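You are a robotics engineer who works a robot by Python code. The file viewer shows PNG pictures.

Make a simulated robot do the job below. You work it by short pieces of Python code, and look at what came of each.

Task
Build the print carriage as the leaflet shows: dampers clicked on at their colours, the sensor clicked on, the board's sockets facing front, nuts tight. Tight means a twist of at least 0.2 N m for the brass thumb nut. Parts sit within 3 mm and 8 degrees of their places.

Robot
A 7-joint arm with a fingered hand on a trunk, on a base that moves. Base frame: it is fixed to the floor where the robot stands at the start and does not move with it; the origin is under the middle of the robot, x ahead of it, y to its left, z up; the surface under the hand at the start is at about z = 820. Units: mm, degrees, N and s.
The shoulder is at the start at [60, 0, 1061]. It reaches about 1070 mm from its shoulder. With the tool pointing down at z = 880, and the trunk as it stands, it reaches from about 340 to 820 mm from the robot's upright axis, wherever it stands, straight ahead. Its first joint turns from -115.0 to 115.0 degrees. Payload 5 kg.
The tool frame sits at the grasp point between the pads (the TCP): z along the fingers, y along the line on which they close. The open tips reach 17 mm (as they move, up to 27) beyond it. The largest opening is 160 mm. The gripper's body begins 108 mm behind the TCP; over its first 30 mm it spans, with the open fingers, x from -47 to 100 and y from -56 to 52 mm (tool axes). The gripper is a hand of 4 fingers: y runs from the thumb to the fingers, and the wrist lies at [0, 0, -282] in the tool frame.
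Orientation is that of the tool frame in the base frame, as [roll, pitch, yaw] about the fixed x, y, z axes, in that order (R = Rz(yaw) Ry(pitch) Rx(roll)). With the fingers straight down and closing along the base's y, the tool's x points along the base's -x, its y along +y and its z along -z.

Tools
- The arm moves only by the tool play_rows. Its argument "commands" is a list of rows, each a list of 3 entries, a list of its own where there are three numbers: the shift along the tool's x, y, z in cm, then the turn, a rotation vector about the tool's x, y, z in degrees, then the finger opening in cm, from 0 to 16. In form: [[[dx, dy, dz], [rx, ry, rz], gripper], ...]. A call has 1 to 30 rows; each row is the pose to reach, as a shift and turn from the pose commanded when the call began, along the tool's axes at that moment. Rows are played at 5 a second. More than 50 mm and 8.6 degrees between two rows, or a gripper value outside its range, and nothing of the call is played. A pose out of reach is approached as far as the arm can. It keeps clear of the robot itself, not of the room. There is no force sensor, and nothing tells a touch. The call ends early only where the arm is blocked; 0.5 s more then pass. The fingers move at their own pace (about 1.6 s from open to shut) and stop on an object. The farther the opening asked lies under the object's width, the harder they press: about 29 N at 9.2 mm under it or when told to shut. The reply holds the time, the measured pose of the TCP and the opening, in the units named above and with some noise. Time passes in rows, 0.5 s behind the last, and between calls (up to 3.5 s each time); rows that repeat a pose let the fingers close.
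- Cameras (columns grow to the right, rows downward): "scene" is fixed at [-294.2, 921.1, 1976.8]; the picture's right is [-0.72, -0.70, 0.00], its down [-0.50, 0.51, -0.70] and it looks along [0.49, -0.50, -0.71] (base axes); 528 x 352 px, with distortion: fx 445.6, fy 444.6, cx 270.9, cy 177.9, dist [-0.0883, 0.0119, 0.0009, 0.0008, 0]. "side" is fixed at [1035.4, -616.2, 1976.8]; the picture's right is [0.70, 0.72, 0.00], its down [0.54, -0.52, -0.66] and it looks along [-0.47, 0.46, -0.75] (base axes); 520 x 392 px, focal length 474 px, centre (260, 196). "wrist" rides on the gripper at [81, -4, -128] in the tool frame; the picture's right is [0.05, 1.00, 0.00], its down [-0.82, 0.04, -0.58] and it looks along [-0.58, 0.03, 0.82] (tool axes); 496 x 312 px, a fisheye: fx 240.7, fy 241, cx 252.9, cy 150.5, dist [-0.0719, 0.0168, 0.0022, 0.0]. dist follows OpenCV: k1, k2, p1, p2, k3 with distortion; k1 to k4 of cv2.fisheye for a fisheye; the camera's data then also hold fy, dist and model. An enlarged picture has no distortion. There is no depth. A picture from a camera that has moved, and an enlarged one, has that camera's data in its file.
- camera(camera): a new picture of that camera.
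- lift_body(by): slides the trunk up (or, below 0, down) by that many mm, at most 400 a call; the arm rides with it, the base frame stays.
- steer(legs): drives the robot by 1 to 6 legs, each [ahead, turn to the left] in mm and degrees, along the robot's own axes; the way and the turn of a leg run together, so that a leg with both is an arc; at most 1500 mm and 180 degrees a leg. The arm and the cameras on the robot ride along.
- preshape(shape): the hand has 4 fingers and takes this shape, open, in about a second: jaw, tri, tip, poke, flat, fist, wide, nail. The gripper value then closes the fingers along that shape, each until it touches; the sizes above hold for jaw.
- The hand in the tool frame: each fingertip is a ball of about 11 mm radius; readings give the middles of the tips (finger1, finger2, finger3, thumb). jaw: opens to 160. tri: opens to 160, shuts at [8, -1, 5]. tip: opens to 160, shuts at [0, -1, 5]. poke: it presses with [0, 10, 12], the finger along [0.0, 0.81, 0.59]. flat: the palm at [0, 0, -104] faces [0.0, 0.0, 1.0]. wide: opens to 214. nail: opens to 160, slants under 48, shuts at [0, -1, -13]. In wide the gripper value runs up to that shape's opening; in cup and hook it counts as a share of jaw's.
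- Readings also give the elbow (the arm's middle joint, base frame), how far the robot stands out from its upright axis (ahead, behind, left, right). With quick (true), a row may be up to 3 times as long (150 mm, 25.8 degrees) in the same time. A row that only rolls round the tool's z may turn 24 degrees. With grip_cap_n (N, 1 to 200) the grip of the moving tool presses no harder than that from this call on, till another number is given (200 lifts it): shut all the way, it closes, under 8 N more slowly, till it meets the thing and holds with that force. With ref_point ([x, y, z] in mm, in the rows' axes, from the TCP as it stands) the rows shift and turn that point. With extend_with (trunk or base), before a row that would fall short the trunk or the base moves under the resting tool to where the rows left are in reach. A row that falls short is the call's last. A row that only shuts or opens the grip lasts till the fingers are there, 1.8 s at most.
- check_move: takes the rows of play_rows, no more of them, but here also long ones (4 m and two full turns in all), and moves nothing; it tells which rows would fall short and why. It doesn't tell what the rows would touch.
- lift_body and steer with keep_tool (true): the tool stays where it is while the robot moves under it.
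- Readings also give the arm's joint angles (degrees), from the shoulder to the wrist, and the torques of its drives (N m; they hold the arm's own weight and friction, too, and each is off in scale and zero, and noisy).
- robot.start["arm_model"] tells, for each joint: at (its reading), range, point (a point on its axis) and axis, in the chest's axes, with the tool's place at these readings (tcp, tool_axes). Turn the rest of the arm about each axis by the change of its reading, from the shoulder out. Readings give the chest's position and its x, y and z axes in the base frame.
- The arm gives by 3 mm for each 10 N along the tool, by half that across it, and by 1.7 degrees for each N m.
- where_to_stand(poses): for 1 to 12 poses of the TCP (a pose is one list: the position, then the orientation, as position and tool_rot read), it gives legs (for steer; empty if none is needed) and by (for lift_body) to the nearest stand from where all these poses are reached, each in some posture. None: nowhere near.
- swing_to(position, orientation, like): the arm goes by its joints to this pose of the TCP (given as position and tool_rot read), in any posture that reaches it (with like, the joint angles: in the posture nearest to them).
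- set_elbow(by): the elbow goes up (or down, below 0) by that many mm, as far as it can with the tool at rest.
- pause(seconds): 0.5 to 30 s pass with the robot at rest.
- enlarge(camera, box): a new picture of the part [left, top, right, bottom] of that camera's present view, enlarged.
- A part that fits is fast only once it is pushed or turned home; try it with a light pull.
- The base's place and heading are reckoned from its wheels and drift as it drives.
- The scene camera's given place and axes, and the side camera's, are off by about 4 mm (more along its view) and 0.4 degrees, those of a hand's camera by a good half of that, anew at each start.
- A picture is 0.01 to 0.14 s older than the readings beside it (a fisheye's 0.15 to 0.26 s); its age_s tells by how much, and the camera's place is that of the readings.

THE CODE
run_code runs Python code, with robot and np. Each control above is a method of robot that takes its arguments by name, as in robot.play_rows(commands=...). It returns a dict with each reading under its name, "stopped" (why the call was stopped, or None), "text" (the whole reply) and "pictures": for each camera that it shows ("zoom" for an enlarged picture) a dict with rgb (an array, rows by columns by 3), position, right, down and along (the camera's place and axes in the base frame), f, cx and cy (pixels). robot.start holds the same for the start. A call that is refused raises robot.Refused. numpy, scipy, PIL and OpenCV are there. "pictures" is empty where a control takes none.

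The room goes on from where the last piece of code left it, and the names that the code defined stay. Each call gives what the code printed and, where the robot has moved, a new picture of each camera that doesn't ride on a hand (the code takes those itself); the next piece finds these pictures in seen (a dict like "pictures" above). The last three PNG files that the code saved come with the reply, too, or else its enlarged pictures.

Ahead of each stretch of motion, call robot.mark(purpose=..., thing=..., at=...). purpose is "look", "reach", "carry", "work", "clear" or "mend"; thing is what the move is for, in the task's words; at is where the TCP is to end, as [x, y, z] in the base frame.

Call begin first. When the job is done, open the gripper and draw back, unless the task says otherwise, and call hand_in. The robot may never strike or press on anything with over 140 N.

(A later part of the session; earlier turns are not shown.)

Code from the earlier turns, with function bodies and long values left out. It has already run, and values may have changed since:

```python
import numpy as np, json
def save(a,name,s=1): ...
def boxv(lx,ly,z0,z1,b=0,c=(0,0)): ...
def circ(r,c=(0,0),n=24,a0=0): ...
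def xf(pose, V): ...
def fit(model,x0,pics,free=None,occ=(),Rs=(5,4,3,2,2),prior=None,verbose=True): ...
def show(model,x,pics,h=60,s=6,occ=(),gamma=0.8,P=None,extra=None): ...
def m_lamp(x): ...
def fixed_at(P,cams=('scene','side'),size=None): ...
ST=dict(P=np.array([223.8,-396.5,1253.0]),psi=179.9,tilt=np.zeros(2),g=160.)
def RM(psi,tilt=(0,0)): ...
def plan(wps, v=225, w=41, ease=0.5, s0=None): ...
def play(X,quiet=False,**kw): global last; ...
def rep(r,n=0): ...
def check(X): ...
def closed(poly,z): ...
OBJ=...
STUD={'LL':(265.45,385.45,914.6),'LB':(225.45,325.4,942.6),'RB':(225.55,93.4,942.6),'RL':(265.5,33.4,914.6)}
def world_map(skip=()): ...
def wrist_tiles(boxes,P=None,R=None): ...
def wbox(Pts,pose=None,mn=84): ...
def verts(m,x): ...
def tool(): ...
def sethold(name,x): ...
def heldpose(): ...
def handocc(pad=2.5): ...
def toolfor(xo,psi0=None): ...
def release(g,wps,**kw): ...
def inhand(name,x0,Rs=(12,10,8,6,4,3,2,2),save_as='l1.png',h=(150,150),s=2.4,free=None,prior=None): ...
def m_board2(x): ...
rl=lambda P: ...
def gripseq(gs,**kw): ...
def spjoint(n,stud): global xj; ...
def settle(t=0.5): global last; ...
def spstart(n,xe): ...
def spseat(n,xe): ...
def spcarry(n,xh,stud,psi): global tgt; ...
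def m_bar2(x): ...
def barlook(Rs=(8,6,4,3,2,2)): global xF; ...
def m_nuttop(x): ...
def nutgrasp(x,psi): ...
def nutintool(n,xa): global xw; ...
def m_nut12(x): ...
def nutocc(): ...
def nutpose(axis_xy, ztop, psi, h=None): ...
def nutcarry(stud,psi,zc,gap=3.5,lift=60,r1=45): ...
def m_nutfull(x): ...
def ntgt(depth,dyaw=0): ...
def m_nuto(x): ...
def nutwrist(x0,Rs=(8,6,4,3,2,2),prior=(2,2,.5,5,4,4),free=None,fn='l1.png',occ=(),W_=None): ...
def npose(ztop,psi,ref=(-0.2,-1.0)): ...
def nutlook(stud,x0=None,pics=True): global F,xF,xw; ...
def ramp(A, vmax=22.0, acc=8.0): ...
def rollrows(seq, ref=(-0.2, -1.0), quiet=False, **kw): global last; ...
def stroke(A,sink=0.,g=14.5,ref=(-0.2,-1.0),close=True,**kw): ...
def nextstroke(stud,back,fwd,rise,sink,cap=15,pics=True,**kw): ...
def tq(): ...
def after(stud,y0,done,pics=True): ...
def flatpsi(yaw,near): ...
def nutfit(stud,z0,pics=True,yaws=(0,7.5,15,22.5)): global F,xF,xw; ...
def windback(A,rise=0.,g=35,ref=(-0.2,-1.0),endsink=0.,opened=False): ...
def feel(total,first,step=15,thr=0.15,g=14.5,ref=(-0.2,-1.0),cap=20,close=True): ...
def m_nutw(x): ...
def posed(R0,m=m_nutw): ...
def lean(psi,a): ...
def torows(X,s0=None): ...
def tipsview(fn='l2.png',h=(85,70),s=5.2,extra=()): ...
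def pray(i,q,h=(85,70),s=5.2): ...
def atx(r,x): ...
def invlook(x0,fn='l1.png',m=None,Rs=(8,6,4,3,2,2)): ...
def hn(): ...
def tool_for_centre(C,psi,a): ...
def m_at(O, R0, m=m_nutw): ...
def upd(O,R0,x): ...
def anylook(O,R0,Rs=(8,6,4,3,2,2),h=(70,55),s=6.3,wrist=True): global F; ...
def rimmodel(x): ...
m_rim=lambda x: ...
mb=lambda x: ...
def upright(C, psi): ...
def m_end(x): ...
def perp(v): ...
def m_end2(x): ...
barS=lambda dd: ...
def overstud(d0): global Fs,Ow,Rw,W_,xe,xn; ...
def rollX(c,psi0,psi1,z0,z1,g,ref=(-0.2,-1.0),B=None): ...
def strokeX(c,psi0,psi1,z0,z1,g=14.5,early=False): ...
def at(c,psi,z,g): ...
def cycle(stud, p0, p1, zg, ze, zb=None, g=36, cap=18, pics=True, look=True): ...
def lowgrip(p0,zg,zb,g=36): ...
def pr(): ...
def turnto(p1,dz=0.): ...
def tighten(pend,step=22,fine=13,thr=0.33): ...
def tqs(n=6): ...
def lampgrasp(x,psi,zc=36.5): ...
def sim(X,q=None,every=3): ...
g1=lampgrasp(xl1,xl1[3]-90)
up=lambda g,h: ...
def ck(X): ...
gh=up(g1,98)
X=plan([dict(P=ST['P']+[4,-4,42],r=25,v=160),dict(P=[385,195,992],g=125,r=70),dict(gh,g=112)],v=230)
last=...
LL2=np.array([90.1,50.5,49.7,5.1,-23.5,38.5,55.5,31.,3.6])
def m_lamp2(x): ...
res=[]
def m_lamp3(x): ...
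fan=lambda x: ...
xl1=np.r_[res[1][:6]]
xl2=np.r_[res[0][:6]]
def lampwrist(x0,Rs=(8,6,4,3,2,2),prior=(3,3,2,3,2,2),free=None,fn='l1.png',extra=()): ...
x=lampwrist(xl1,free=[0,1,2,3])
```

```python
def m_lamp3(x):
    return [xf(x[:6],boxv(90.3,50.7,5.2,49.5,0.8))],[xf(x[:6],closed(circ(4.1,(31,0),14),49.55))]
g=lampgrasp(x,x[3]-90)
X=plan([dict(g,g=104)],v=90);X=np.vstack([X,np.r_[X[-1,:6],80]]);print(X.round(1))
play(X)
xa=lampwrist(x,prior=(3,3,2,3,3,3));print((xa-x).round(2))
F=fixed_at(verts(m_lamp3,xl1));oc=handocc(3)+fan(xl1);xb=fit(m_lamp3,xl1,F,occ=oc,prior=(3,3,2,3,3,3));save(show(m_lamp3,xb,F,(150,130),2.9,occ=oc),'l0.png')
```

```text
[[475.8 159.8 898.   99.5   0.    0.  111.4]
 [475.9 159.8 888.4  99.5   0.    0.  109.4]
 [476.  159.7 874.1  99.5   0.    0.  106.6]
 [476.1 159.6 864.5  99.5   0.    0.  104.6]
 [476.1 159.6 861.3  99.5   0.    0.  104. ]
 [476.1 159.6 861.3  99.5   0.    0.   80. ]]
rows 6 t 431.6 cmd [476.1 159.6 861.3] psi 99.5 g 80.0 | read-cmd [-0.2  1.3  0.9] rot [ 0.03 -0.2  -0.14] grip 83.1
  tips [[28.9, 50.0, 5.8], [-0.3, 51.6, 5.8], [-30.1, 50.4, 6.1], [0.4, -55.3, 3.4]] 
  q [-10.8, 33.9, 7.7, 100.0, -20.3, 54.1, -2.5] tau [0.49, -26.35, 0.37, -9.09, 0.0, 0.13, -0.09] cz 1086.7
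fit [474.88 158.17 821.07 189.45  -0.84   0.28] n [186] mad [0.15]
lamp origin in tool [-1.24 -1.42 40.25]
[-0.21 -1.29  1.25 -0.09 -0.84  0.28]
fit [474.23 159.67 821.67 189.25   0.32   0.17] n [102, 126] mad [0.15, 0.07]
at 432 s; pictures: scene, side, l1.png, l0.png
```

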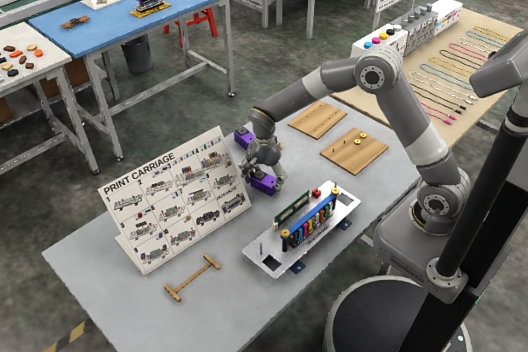

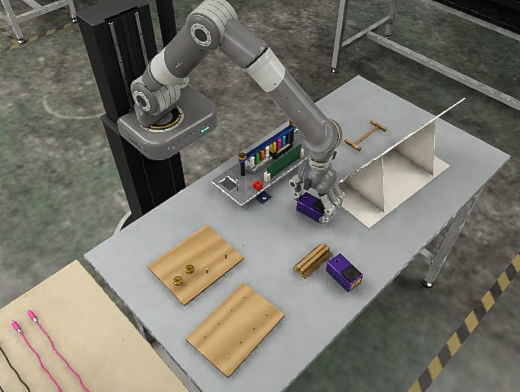

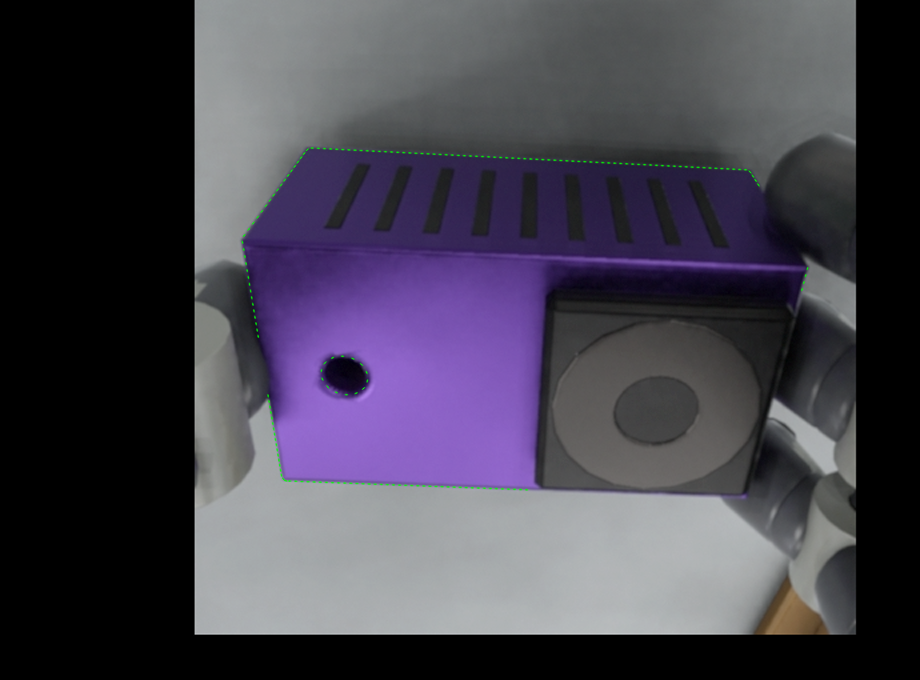

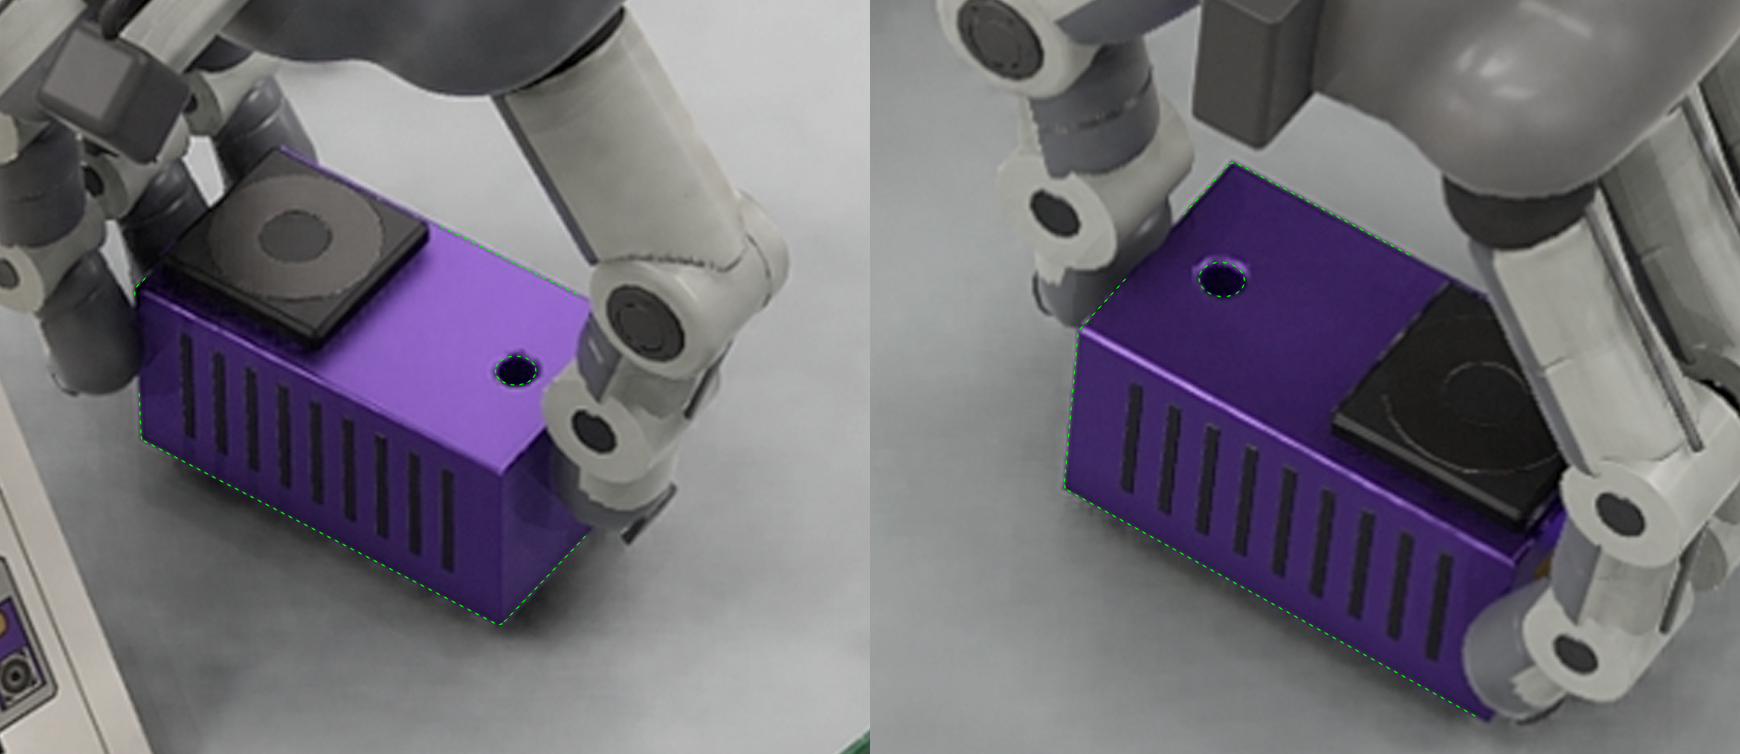

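```python
xh=xa.copy();xh[4:6]=[-0.3,0.2];sethold('lamp1',xh)
sR=np.array(STUD['RL']);sL=np.array(STUD['LL']);print(sR,sL)
gh=toolfor(np.r_[sR[0]-31+0.8,sR[1],914.0,0,0,0],psi0=-90);print(gh)
P0=ST['P'].copy();p0=ST['psi'];zc=gh['P'][2]+20
X=plan([dict(P=P0+[0,0,35],v=130,r=25),dict(P=np.r_[P0[:2]*.8+gh['P'][:2]*.2,zc],psi=p0-42,r=45),dict(gh,P=np.r_[gh['P'][:2]+[6,1],zc-2],psi=gh['psi']+2,r=14),dict(gh,v=60)],v=200)
X=np.vstack([X,X[-1:]]);print(X.round(0))
if check(X):
    robot.mark(purpose='carry',thing='UV lamp',at=rl(gh['P']-[0,0,60]));play(X)
```

```text
[265.5  33.4 914.6] [265.45 385.45 914.6 ]
{'P': array([234.05812047,  32.3468485 , 954.26470175]), 'psi': np.float64(-89.90574422906093), 'tilt': array([-0.26310464,  0.24652778])}
[[476. 160. 866. 100.   0.   0.  80.]
 [476. 159. 881.  99.   0.   0.  80.]
 [469. 156. 907.  93.   0.   0.  80.]
 [460. 151. 923.  85.   0.   0.  80.]
 [450. 146. 938.  77.  -0.   0.  80.]
 [441. 141. 950.  69.  -0.   0.  80.]
 [431. 136. 959.  61.  -0.   0.  80.]
 [422. 131. 966.  53.  -0.   0.  80.]
 [412. 126. 970.  45.  -0.   0.  80.]
 [402. 120. 973.  37.  -0.   0.  80.]
 [392. 115. 974.  30.  -0.   0.  80.]
 [381. 109. 974.  22.  -0.   0.  80.]
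 [371. 104. 974.  14.  -0.   0.  80.]
 [361.  98. 974.   6.  -0.   0.  80.]
 [351.  93. 973.  -2.  -0.   0.  80.]
 [340.  87. 973. -10.  -0.   0.  80.]
 [330.  82. 973. -18.  -0.   0.  80.]
 [320.  76. 973. -26.  -0.   0.  80.]
 [310.  71. 973. -34.  -0.   0.  80.]
 [299.  65. 973. -42.  -0.   0.  80.]
 [289.  60. 973. -50.  -0.   0.  80.]
 [279.  54. 973. -58.  -0.   0.  80.]
 [269.  49. 973. -66.  -0.   0.  80.]
 [258.  43. 972. -74.  -0.   0.  80.]
 [248.  38. 972. -82.  -0.   0.  80.]
 [237.  33. 963. -89.  -0.   0.  80.]
 [235.  32. 956. -90.  -0.   0.  80.]
 [234.  32. 954. -90.  -0.   0.  80.]
 [234.  32. 954. -90.  -0.   0.  80.]]
29 every row is in reach
rows 29 t 437.8 cmd [234.1  32.3 954.3] psi -89.9 g 80.0 | read-cmd [-1.2  0.4  1.7] rot [0.06 0.15 0.  ] grip 83.4
  tips [[28.9, 50.0, 5.8], [-0.1, 51.5, 7.9], [-30.2, 50.5, 5.6], [0.4, -57.5, 3.8]] 
  q [-10.7, -8.3, -4.1, 141.2, -15.6, 55.6, 172.3] tau [-0.02, -8.77, -0.75, -10.31, -0.05, 0.11, -0.16] cz 1086.6
at 438 s; pictures: scene, side
```

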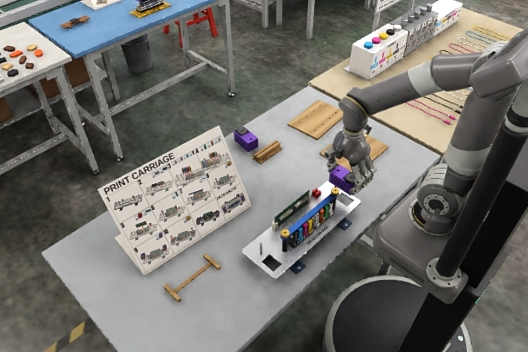

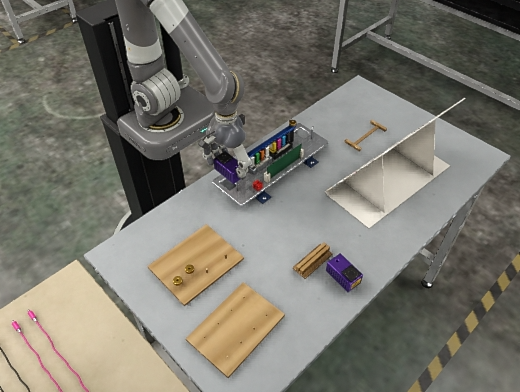

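```python
def lamplook(stud,x0=None,dx=np.zeros(6)):
    global xa,xb,F
    x0=heldpose() if x0 is None else x0;st=np.array(STUD[stud])
    xa=lampwrist(x0,prior=(3,3,2,3,3,3))
    F=fixed_at(np.vstack([verts(m_lamp3,xa),st-[0,0,15]]));oc=handocc(3)+fan(xa)+world_map(skip=['lamp1','lamp2'])[0]
    xb=fit(m_lamp3,xa+dx,F,occ=oc,prior=(3,3,3,2,2,2),Rs=(6,5,4,3,2,2));save(show(m_lamp3,xb,F,(150,140),2.9,occ=oc,extra=[closed(circ(3,st[:2],12),st[2])]),'l0.png')
    hb,ht=xf(xb,np.array([[31,0,5.2],[31,0,49.5]]));print('hole bottom - stud',(hb-st).round(2),'hole top - stud',(ht-st).round(2),'fixed - wrist',(xb-xa).round(2))
lamplook('RL')
```

```text
fit [236.49  33.35 913.71  -0.25   0.62  -0.68] n [194] mad [0.26]
lamp origin in tool [-1.19 -2.61 40.54]
fit [234.32  32.13 914.16  -0.1    0.86   0.19] n [131, 92] mad [0.24, 0.1]
hole bottom - stud [-0.16 -1.39  4.66] hole top - stud [-0.01 -2.06 48.95] fixed - wrist [-2.17 -1.22  0.45  0.15  0.24  0.88]
at 438 s; pictures: l1.png, l0.png
```

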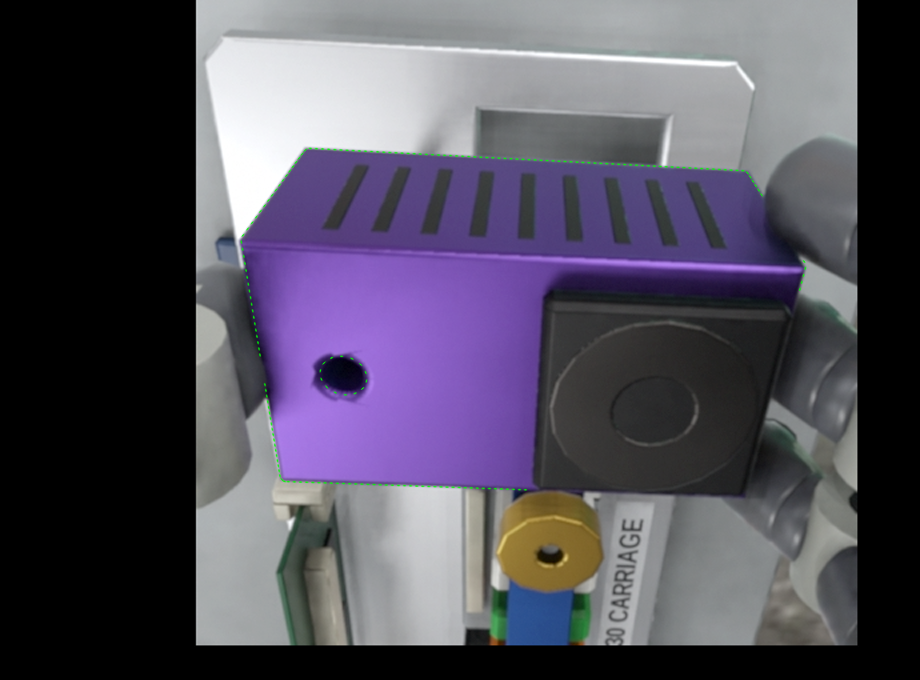

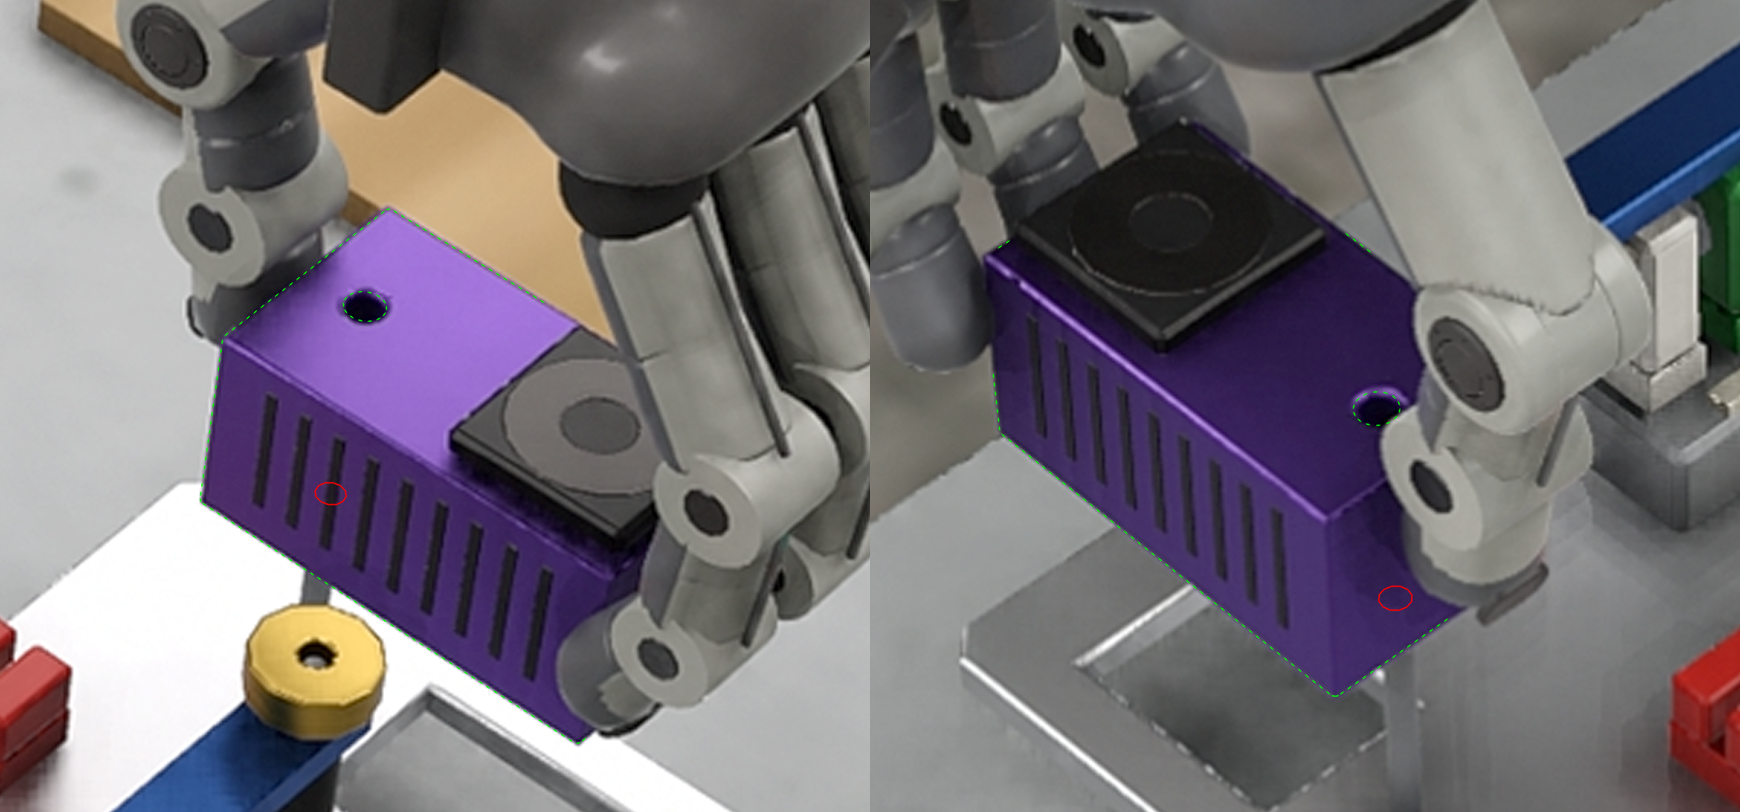

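```python
sethold('lamp1',xb)
lt=lambda st,z,dx=0,dy=0,yaw=0:toolfor(np.r_[st[0]-31*np.cos(np.radians(yaw))+dx,st[1]-31*np.sin(np.radians(yaw))+dy,z,yaw,0,0],psi0=ST['psi'])
X=plan([dict(lt(sR,912.0),v=20),dict(lt(sR,900.0),v=30)],ease=0.25);X=np.vstack([X,X[-1:]]);print(X.round(2))
if check(X):
    play(X);lamplook('RL')
```

```text
[[234.08  33.37 953.07 -89.85  -0.74   0.14  80.  ]
 [234.1   34.21 948.24 -89.81  -1.12   0.05  80.  ]
 [234.1   34.21 942.45 -89.81  -1.12   0.05  80.  ]
 [234.1   34.21 940.09 -89.81  -1.12   0.05  80.  ]
 [234.1   34.21 940.09 -89.81  -1.12   0.05  80.  ]]
5 every row is in reach
rows 5 t 438.8 cmd [234.1  34.2 940.1] psi -89.8 g 80.0 | read-cmd [-0.9  0.3  1.4] rot [-0.08  0.35 -0.1 ] grip 83.4
  tips [[28.9, 50.0, 5.8], [-0.1, 51.5, 7.9], [-30.2, 50.5, 5.6], [0.4, -57.5, 3.8]] 
  q [4.9, -6.9, 11.9, 142.1, -13.3, 52.6, 172.5] tau [-0.24, -9.55, -1.29, -9.67, -0.07, -0.07, -0.09] cz 1086.4
fit [236.7   34.62 899.6   -0.03  -0.26  -0.78] n [192] mad [0.27]
lamp origin in tool [-1.19 -2.64 40.48]
fit [234.62  32.74 900.63  -0.16  -1.07  -0.15] n [112, 95] mad [0.29, 0.17]
hole bottom - stud [ 0.1  -0.64 -8.68] hole top - stud [-0.01  0.18 35.61] fixed - wrist [-2.08 -1.87  1.03 -0.12 -0.8   0.63]
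at 439 s; pictures: scene, side, l1.png, l0.png
```

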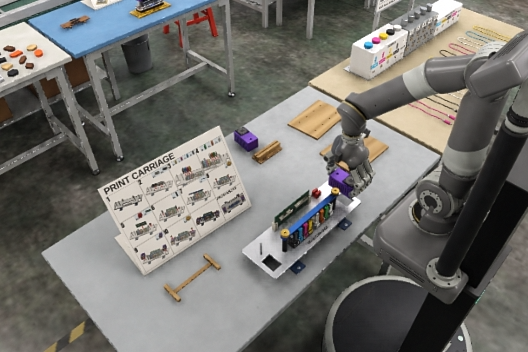

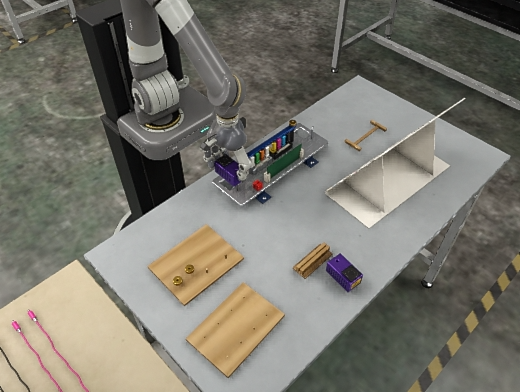

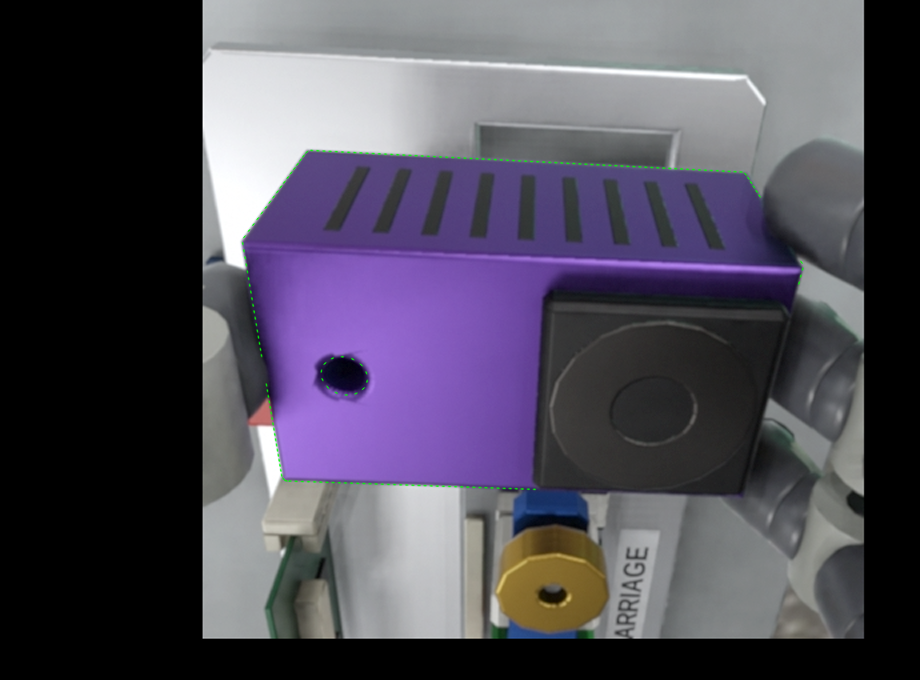

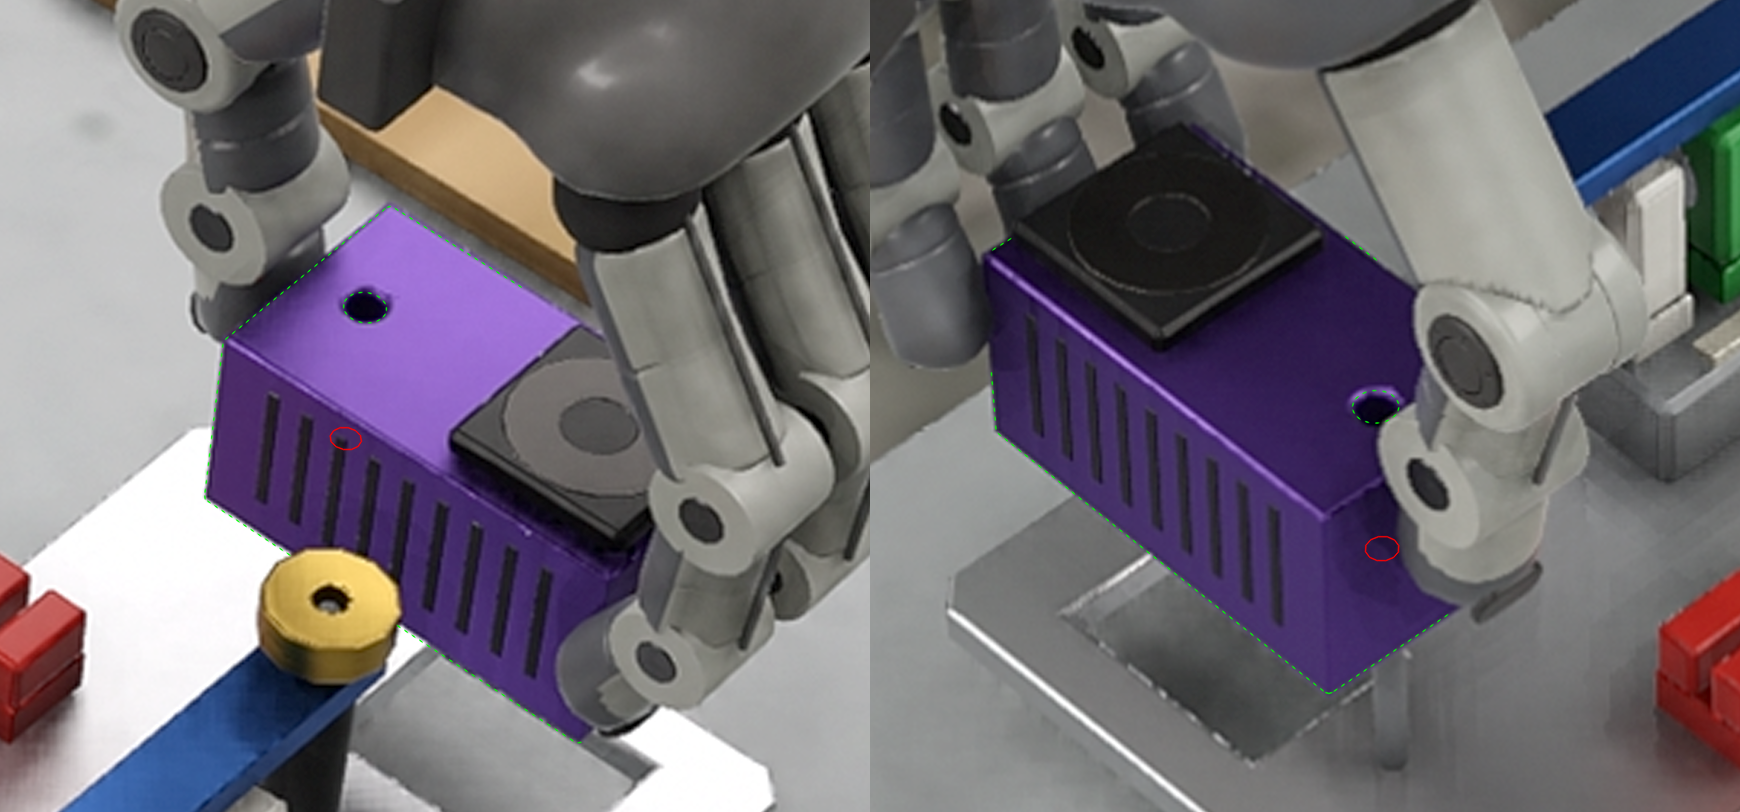

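```python
xc=xb.copy();xc[1]+=0.2;xc[3]=-0.1;xc[4]=-0.55;xc[5]=-0.1;sethold('lamp1',xc)
X=plan([dict(lt(sR,880.0),v=50),dict(lt(sR,862.0),v=45),dict(lt(sR,853.3),v=25)],ease=0.25);X=np.vstack([X,X[-1:]]);print(X.round(2))
if check(X):
    play(X);lamplook('RL')
```

```text
[[234.09  34.22 936.99 -89.8   -1.04   0.07  80.  ]
 [234.07  34.26 928.71 -89.76  -0.82   0.11  80.  ]
 [234.05  34.29 919.9  -89.71  -0.58   0.15  80.  ]
 [234.05  34.29 911.92 -89.71  -0.57   0.15  80.  ]
 [234.05  34.29 903.99 -89.71  -0.57   0.15  80.  ]
 [234.05  34.29 898.46 -89.71  -0.57   0.15  80.  ]
 [234.05  34.29 894.33 -89.71  -0.57   0.15  80.  ]
 [234.05  34.29 892.77 -89.71  -0.57   0.15  80.  ]
 [234.05  34.29 892.77 -89.71  -0.57   0.15  80.  ]]
9 every row is in reach
rows 9 t 441.1 cmd [234.1  34.3 892.8] psi -89.7 g 80.0 | read-cmd [-0.9  0.   2.6] rot [ 0.17  0.15 -0.09] grip 83.8
  tips [[30.0, 49.3, 5.8], [-0.2, 51.7, 5.5], [-30.2, 50.5, 5.6], [0.4, -57.5, 3.8]] 
  q [76.9, -2.4, 83.1, 144.9, -7.3, 41.5, 172.4] tau [-0.15, 0.39, -1.49, -7.44, -0.01, 0.02, -0.17] cz 1087.0
fit [236.64  35.15 852.09  -0.07   0.15  -0.65] n [187] mad [0.07]
lamp origin in tool [-1.25 -2.71 40.66]
fit [234.92  33.38 853.99  -0.23   0.74  -0.07] n [96, 86] mad [0.24, 0.06]
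hole bottom - stud [  0.41  -0.21 -55.37] hole top - stud [  0.36  -0.78 -11.08] fixed - wrist [-1.73 -1.77  1.9  -0.16  0.59  0.58]
at 441 s; pictures: scene, side, l1.png, l0.png
```

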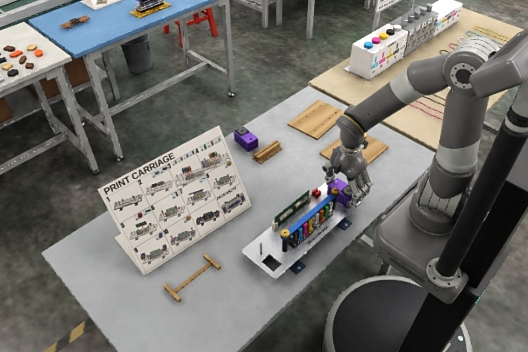

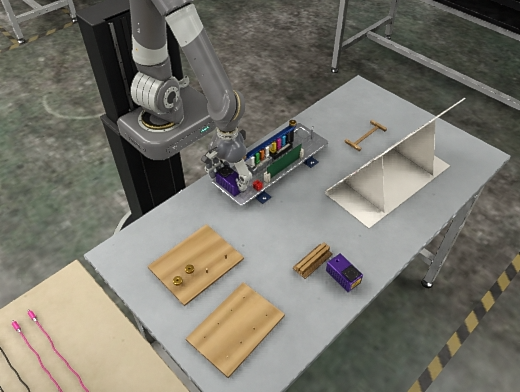

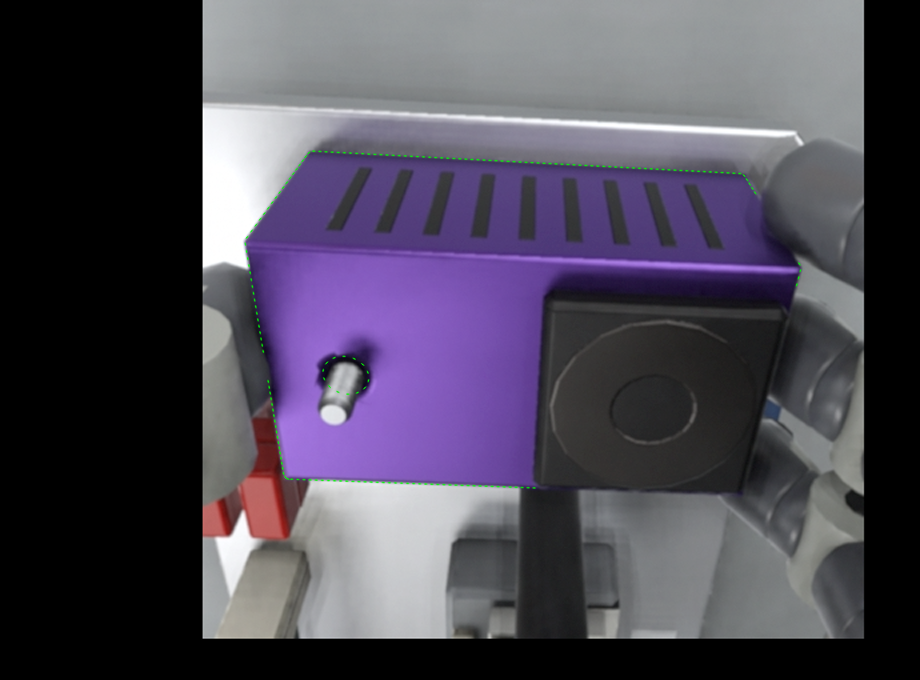

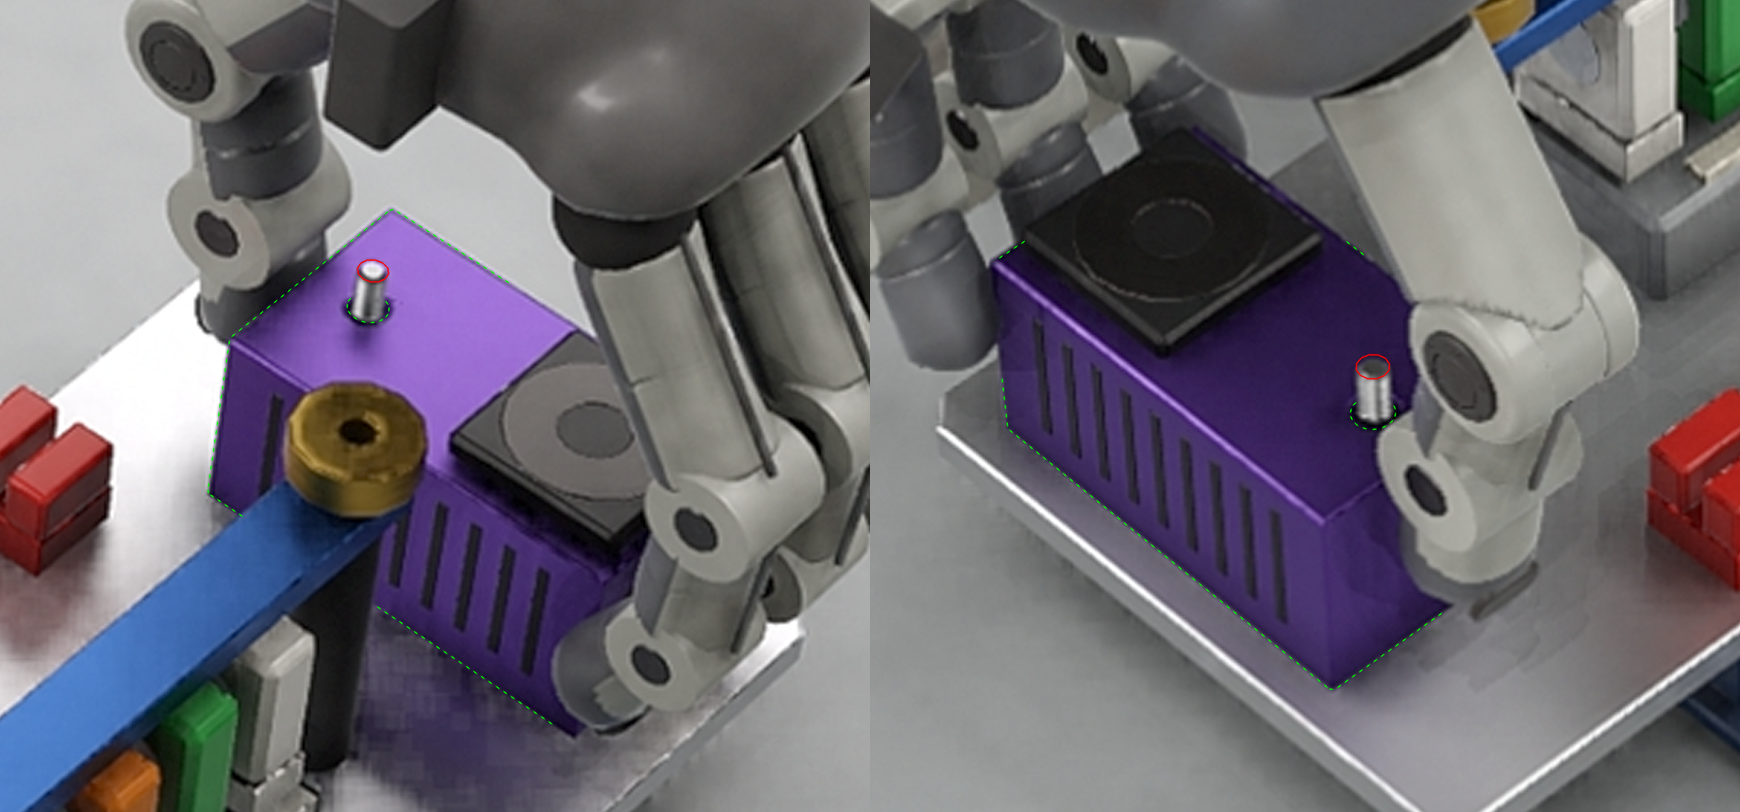

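```python
OBJ['lamp1']=(m_lamp,np.r_[234.7,33.4,853.9,0,0,0]);print(list(OBJ))
g2=lampgrasp(xl2,xl2[3]-270);R=RM(g2['psi'])
tp=np.array([[30,63,6],[0,63,6],[-30,63,6],[0,-65,4.]]);Pw=g2['P']+tp@R.T;print(Pw.round(1))
F=fixed_at(np.vstack([verts(m_lamp3,xl2),[[570,-50,822],[570,100,850],[620,100,822],[620,-50,850]]]))
ex=[closed(circ(12,p[:2],16),z) for p in Pw for z in (850,)]+[closed(circ(12,p[:2],16),821.7) for p in Pw]
save(show(m_lamp3,xl2,F,(240,190),1.8,extra=ex,P=np.array([640,40,840.])),'l0.png')
```

```text
['headG', 'headB', 'sensor', 'lamp1', 'lamp2', 'bar', 'board', 'sp1', 'sp2', 'dY', 'dG', 'dC', 'dW1', 'dO', 'dK', 'dW2', 'dM', 'nutA', 'nutB', 'nutC', 'nutD']
[[624.7  21.8 857.2]
 [628.1  51.6 857.2]
 [631.5  81.4 857.2]
 [755.3  37.1 859.2]]
at 441 s; pictures: l0.png
```

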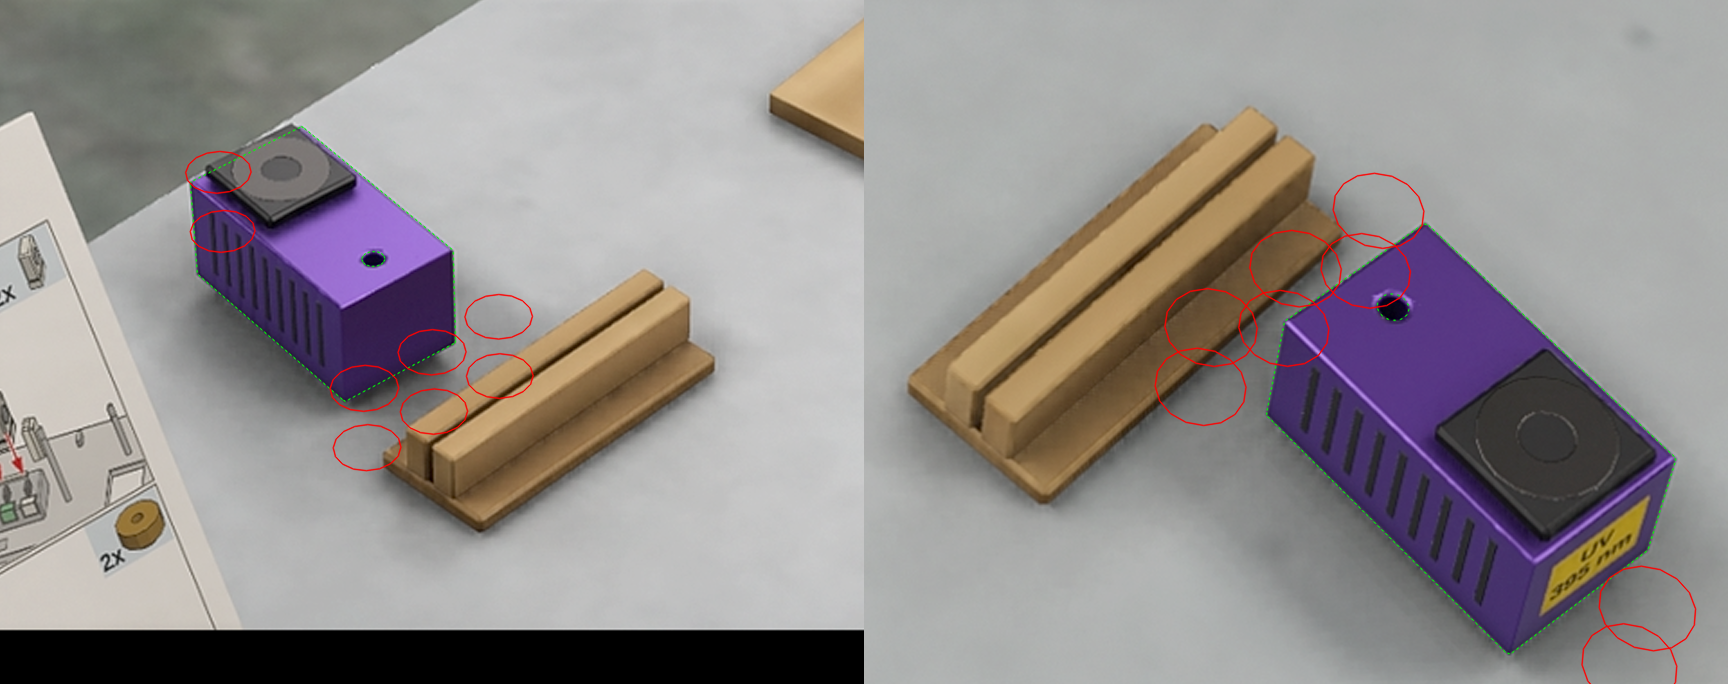

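```python
g2=lampgrasp(xl2,xl2[3]-270,zc=37.5);gh=up(g2,38);P0=ST['P'].copy()
X=release(106,[dict(P=P0+[2,-3,72],v=170,r=30,tilt=np.zeros(2)),dict(P=np.r_[g2['P'][:2]-[40,2],955],psi=g2['psi'],g=110,r=60),dict(gh,g=110,v=120)],v=260);X=np.vstack([X,X[-1:]]);print(X.round(0))
if check(X):
    robot.mark(purpose='clear',thing='UV lamp',at=rl(P0));play(X[:1],quiet=True)
    robot.mark(purpose='reach',thing='UV lamp',at=rl(g2['P']));play(X[1:])
    x=lampwrist(xl2,free=[0,1,2,3],Rs=(12,10,8,6,4,3,2,2));print((x-xl2).round(2))
    F=fixed_at(verts(m_lamp3,OBJ['lamp1'][1]));oc=fan(OBJ['lamp1'][1])+world_map(skip=['lamp1','lamp2'])[0]
    xb=fit(m_lamp3,OBJ['lamp1'][1],F,occ=oc,prior=(3,3,3,2,2,2));save(show(m_lamp3,xb,F,(150,140),2.9,occ=oc),'l0.png')
```

```text
[[234.  34. 893. -90.  -1.   0. 106.]
 [234.  34. 899. -90.  -1.   0. 106.]
 [235.  33. 918. -90.  -0.   0. 106.]
 [238.  32. 950. -90.  -0.   0. 106.]
 [278.  32. 964. -90.   0.   0. 106.]
 [329.  34. 963. -91.   0.   0. 107.]
 [379.  35. 961. -92.   0.   0. 107.]
 [429.  36. 960. -93.   0.   0. 108.]
 [479.  38. 959. -94.   0.   0. 108.]
 [530.  39. 958. -95.   0.   0. 109.]
 [580.  41. 957. -95.   0.   0. 109.]
 [626.  42. 951. -96.   0.   0. 110.]
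 [659.  43. 935. -96.   0.   0. 110.]
 [679.  44. 917. -97.   0.   0. 110.]
 [688.  44. 906. -97.   0.   0. 110.]
 [691.  44. 902. -97.   0.   0. 110.]
 [691.  44. 902. -97.   0.   0. 110.]]
17 every row is in reach
Traceback (most recent call last):
  File "code246", line 6, in <module>
    robot.mark(purpose='reach',thing='UV lamp',at=rl(g2['P']));play(X[1:])
                                                               ~~~~^^^^^^^
  File "code24", line 42, in play
    Y=X[i:i+30];r=robot.play_rows(commands=torows(Y),**kw);last=r
                  ~~~~~~~~~~~~~~~^^^^^^^^^^^^^^^^^^^^^^^^^
Refused: row 5 steps farther than a row can; nothing moved
at 443 s; pictures: scene, side
```

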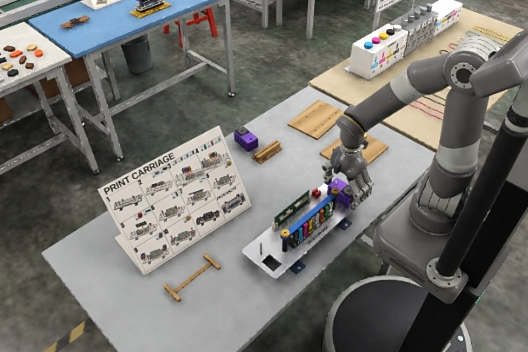

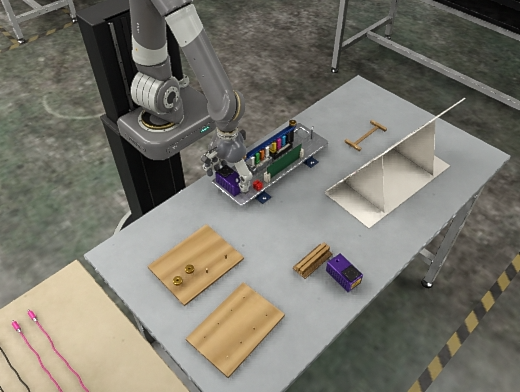

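```python
rep(last)
X=plan([dict(P=P0+[2,-3,76],v=170,r=25,tilt=np.zeros(2)),dict(P=np.r_[g2['P'][:2]-[40,2],955],psi=g2['psi'],g=110,r=60),dict(gh,g=110,v=120)],v=235);X=np.vstack([X,X[-1:]])
if check(X):
    play(X)
    x=lampwrist(xl2,free=[0,1,2,3],Rs=(12,10,8,6,4,3,2,2));print((x-xl2).round(2))
    F=fixed_at(verts(m_lamp3,OBJ['lamp1'][1]));oc=fan(OBJ['lamp1'][1])+world_map(skip=['lamp1','lamp2'])[0]
    xb=fit(m_lamp3,OBJ['lamp1'][1],F,occ=oc,prior=(3,3,3,2,2,2));save(show(m_lamp3,xb,F,(150,140),2.9,occ=oc),'l0.png')
```

```text
rows 0 t 442.5 cmd [234.1  34.3 892.8] psi -89.7 g 106.0 | read-cmd [-0.9  0.1  2.5] rot [ 0.07  0.15 -0.19] grip 103.3
  tips [[30.2, 63.4, 7.7], [-0.1, 63.5, 6.0], [-30.0, 62.2, 6.8], [-0.2, -64.4, 3.5]] 
  q [76.9, -2.2, 83.2, 144.8, -7.6, 41.5, 172.8] tau [0.16, -0.21, -1.03, -7.77, -0.03, 0.02, -0.09] cz 1086.9
17 every row is in reach
rows 17 t 449.3 cmd [690.7  44.5 902.2] psi -96.5 g 110.0 | read-cmd [-1.3  1.4  0.9] rot [-0.12 -0.19 -0.06] grip 108.8
  tips [[29.9, 64.5, 6.8], [0.6, 64.4, 6.3], [-29.4, 64.9, 6.6], [-0.4, -67.0, 5.0]] 
  q [-2.5, 61.8, 2.9, 41.2, -30.0, 91.9, 163.7] tau [0.59, -36.75, 0.09, -11.29, 0.04, -0.07, -0.07] cz 1085.2
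fit [693.31  44.58 821.51 173.74   0.     0.  ] n [265] mad [0.15]
lamp origin in tool [-0.41 -2.59 80.69]
[ 1.62  0.22 -0.19  0.28  0.    0.  ]
fit [234.83  33.09 854.02  -0.36   0.01  -0.21] n [150, 155] mad [0.2, 0.15]
at 449 s; pictures: scene, side, l1.png, l0.png
```

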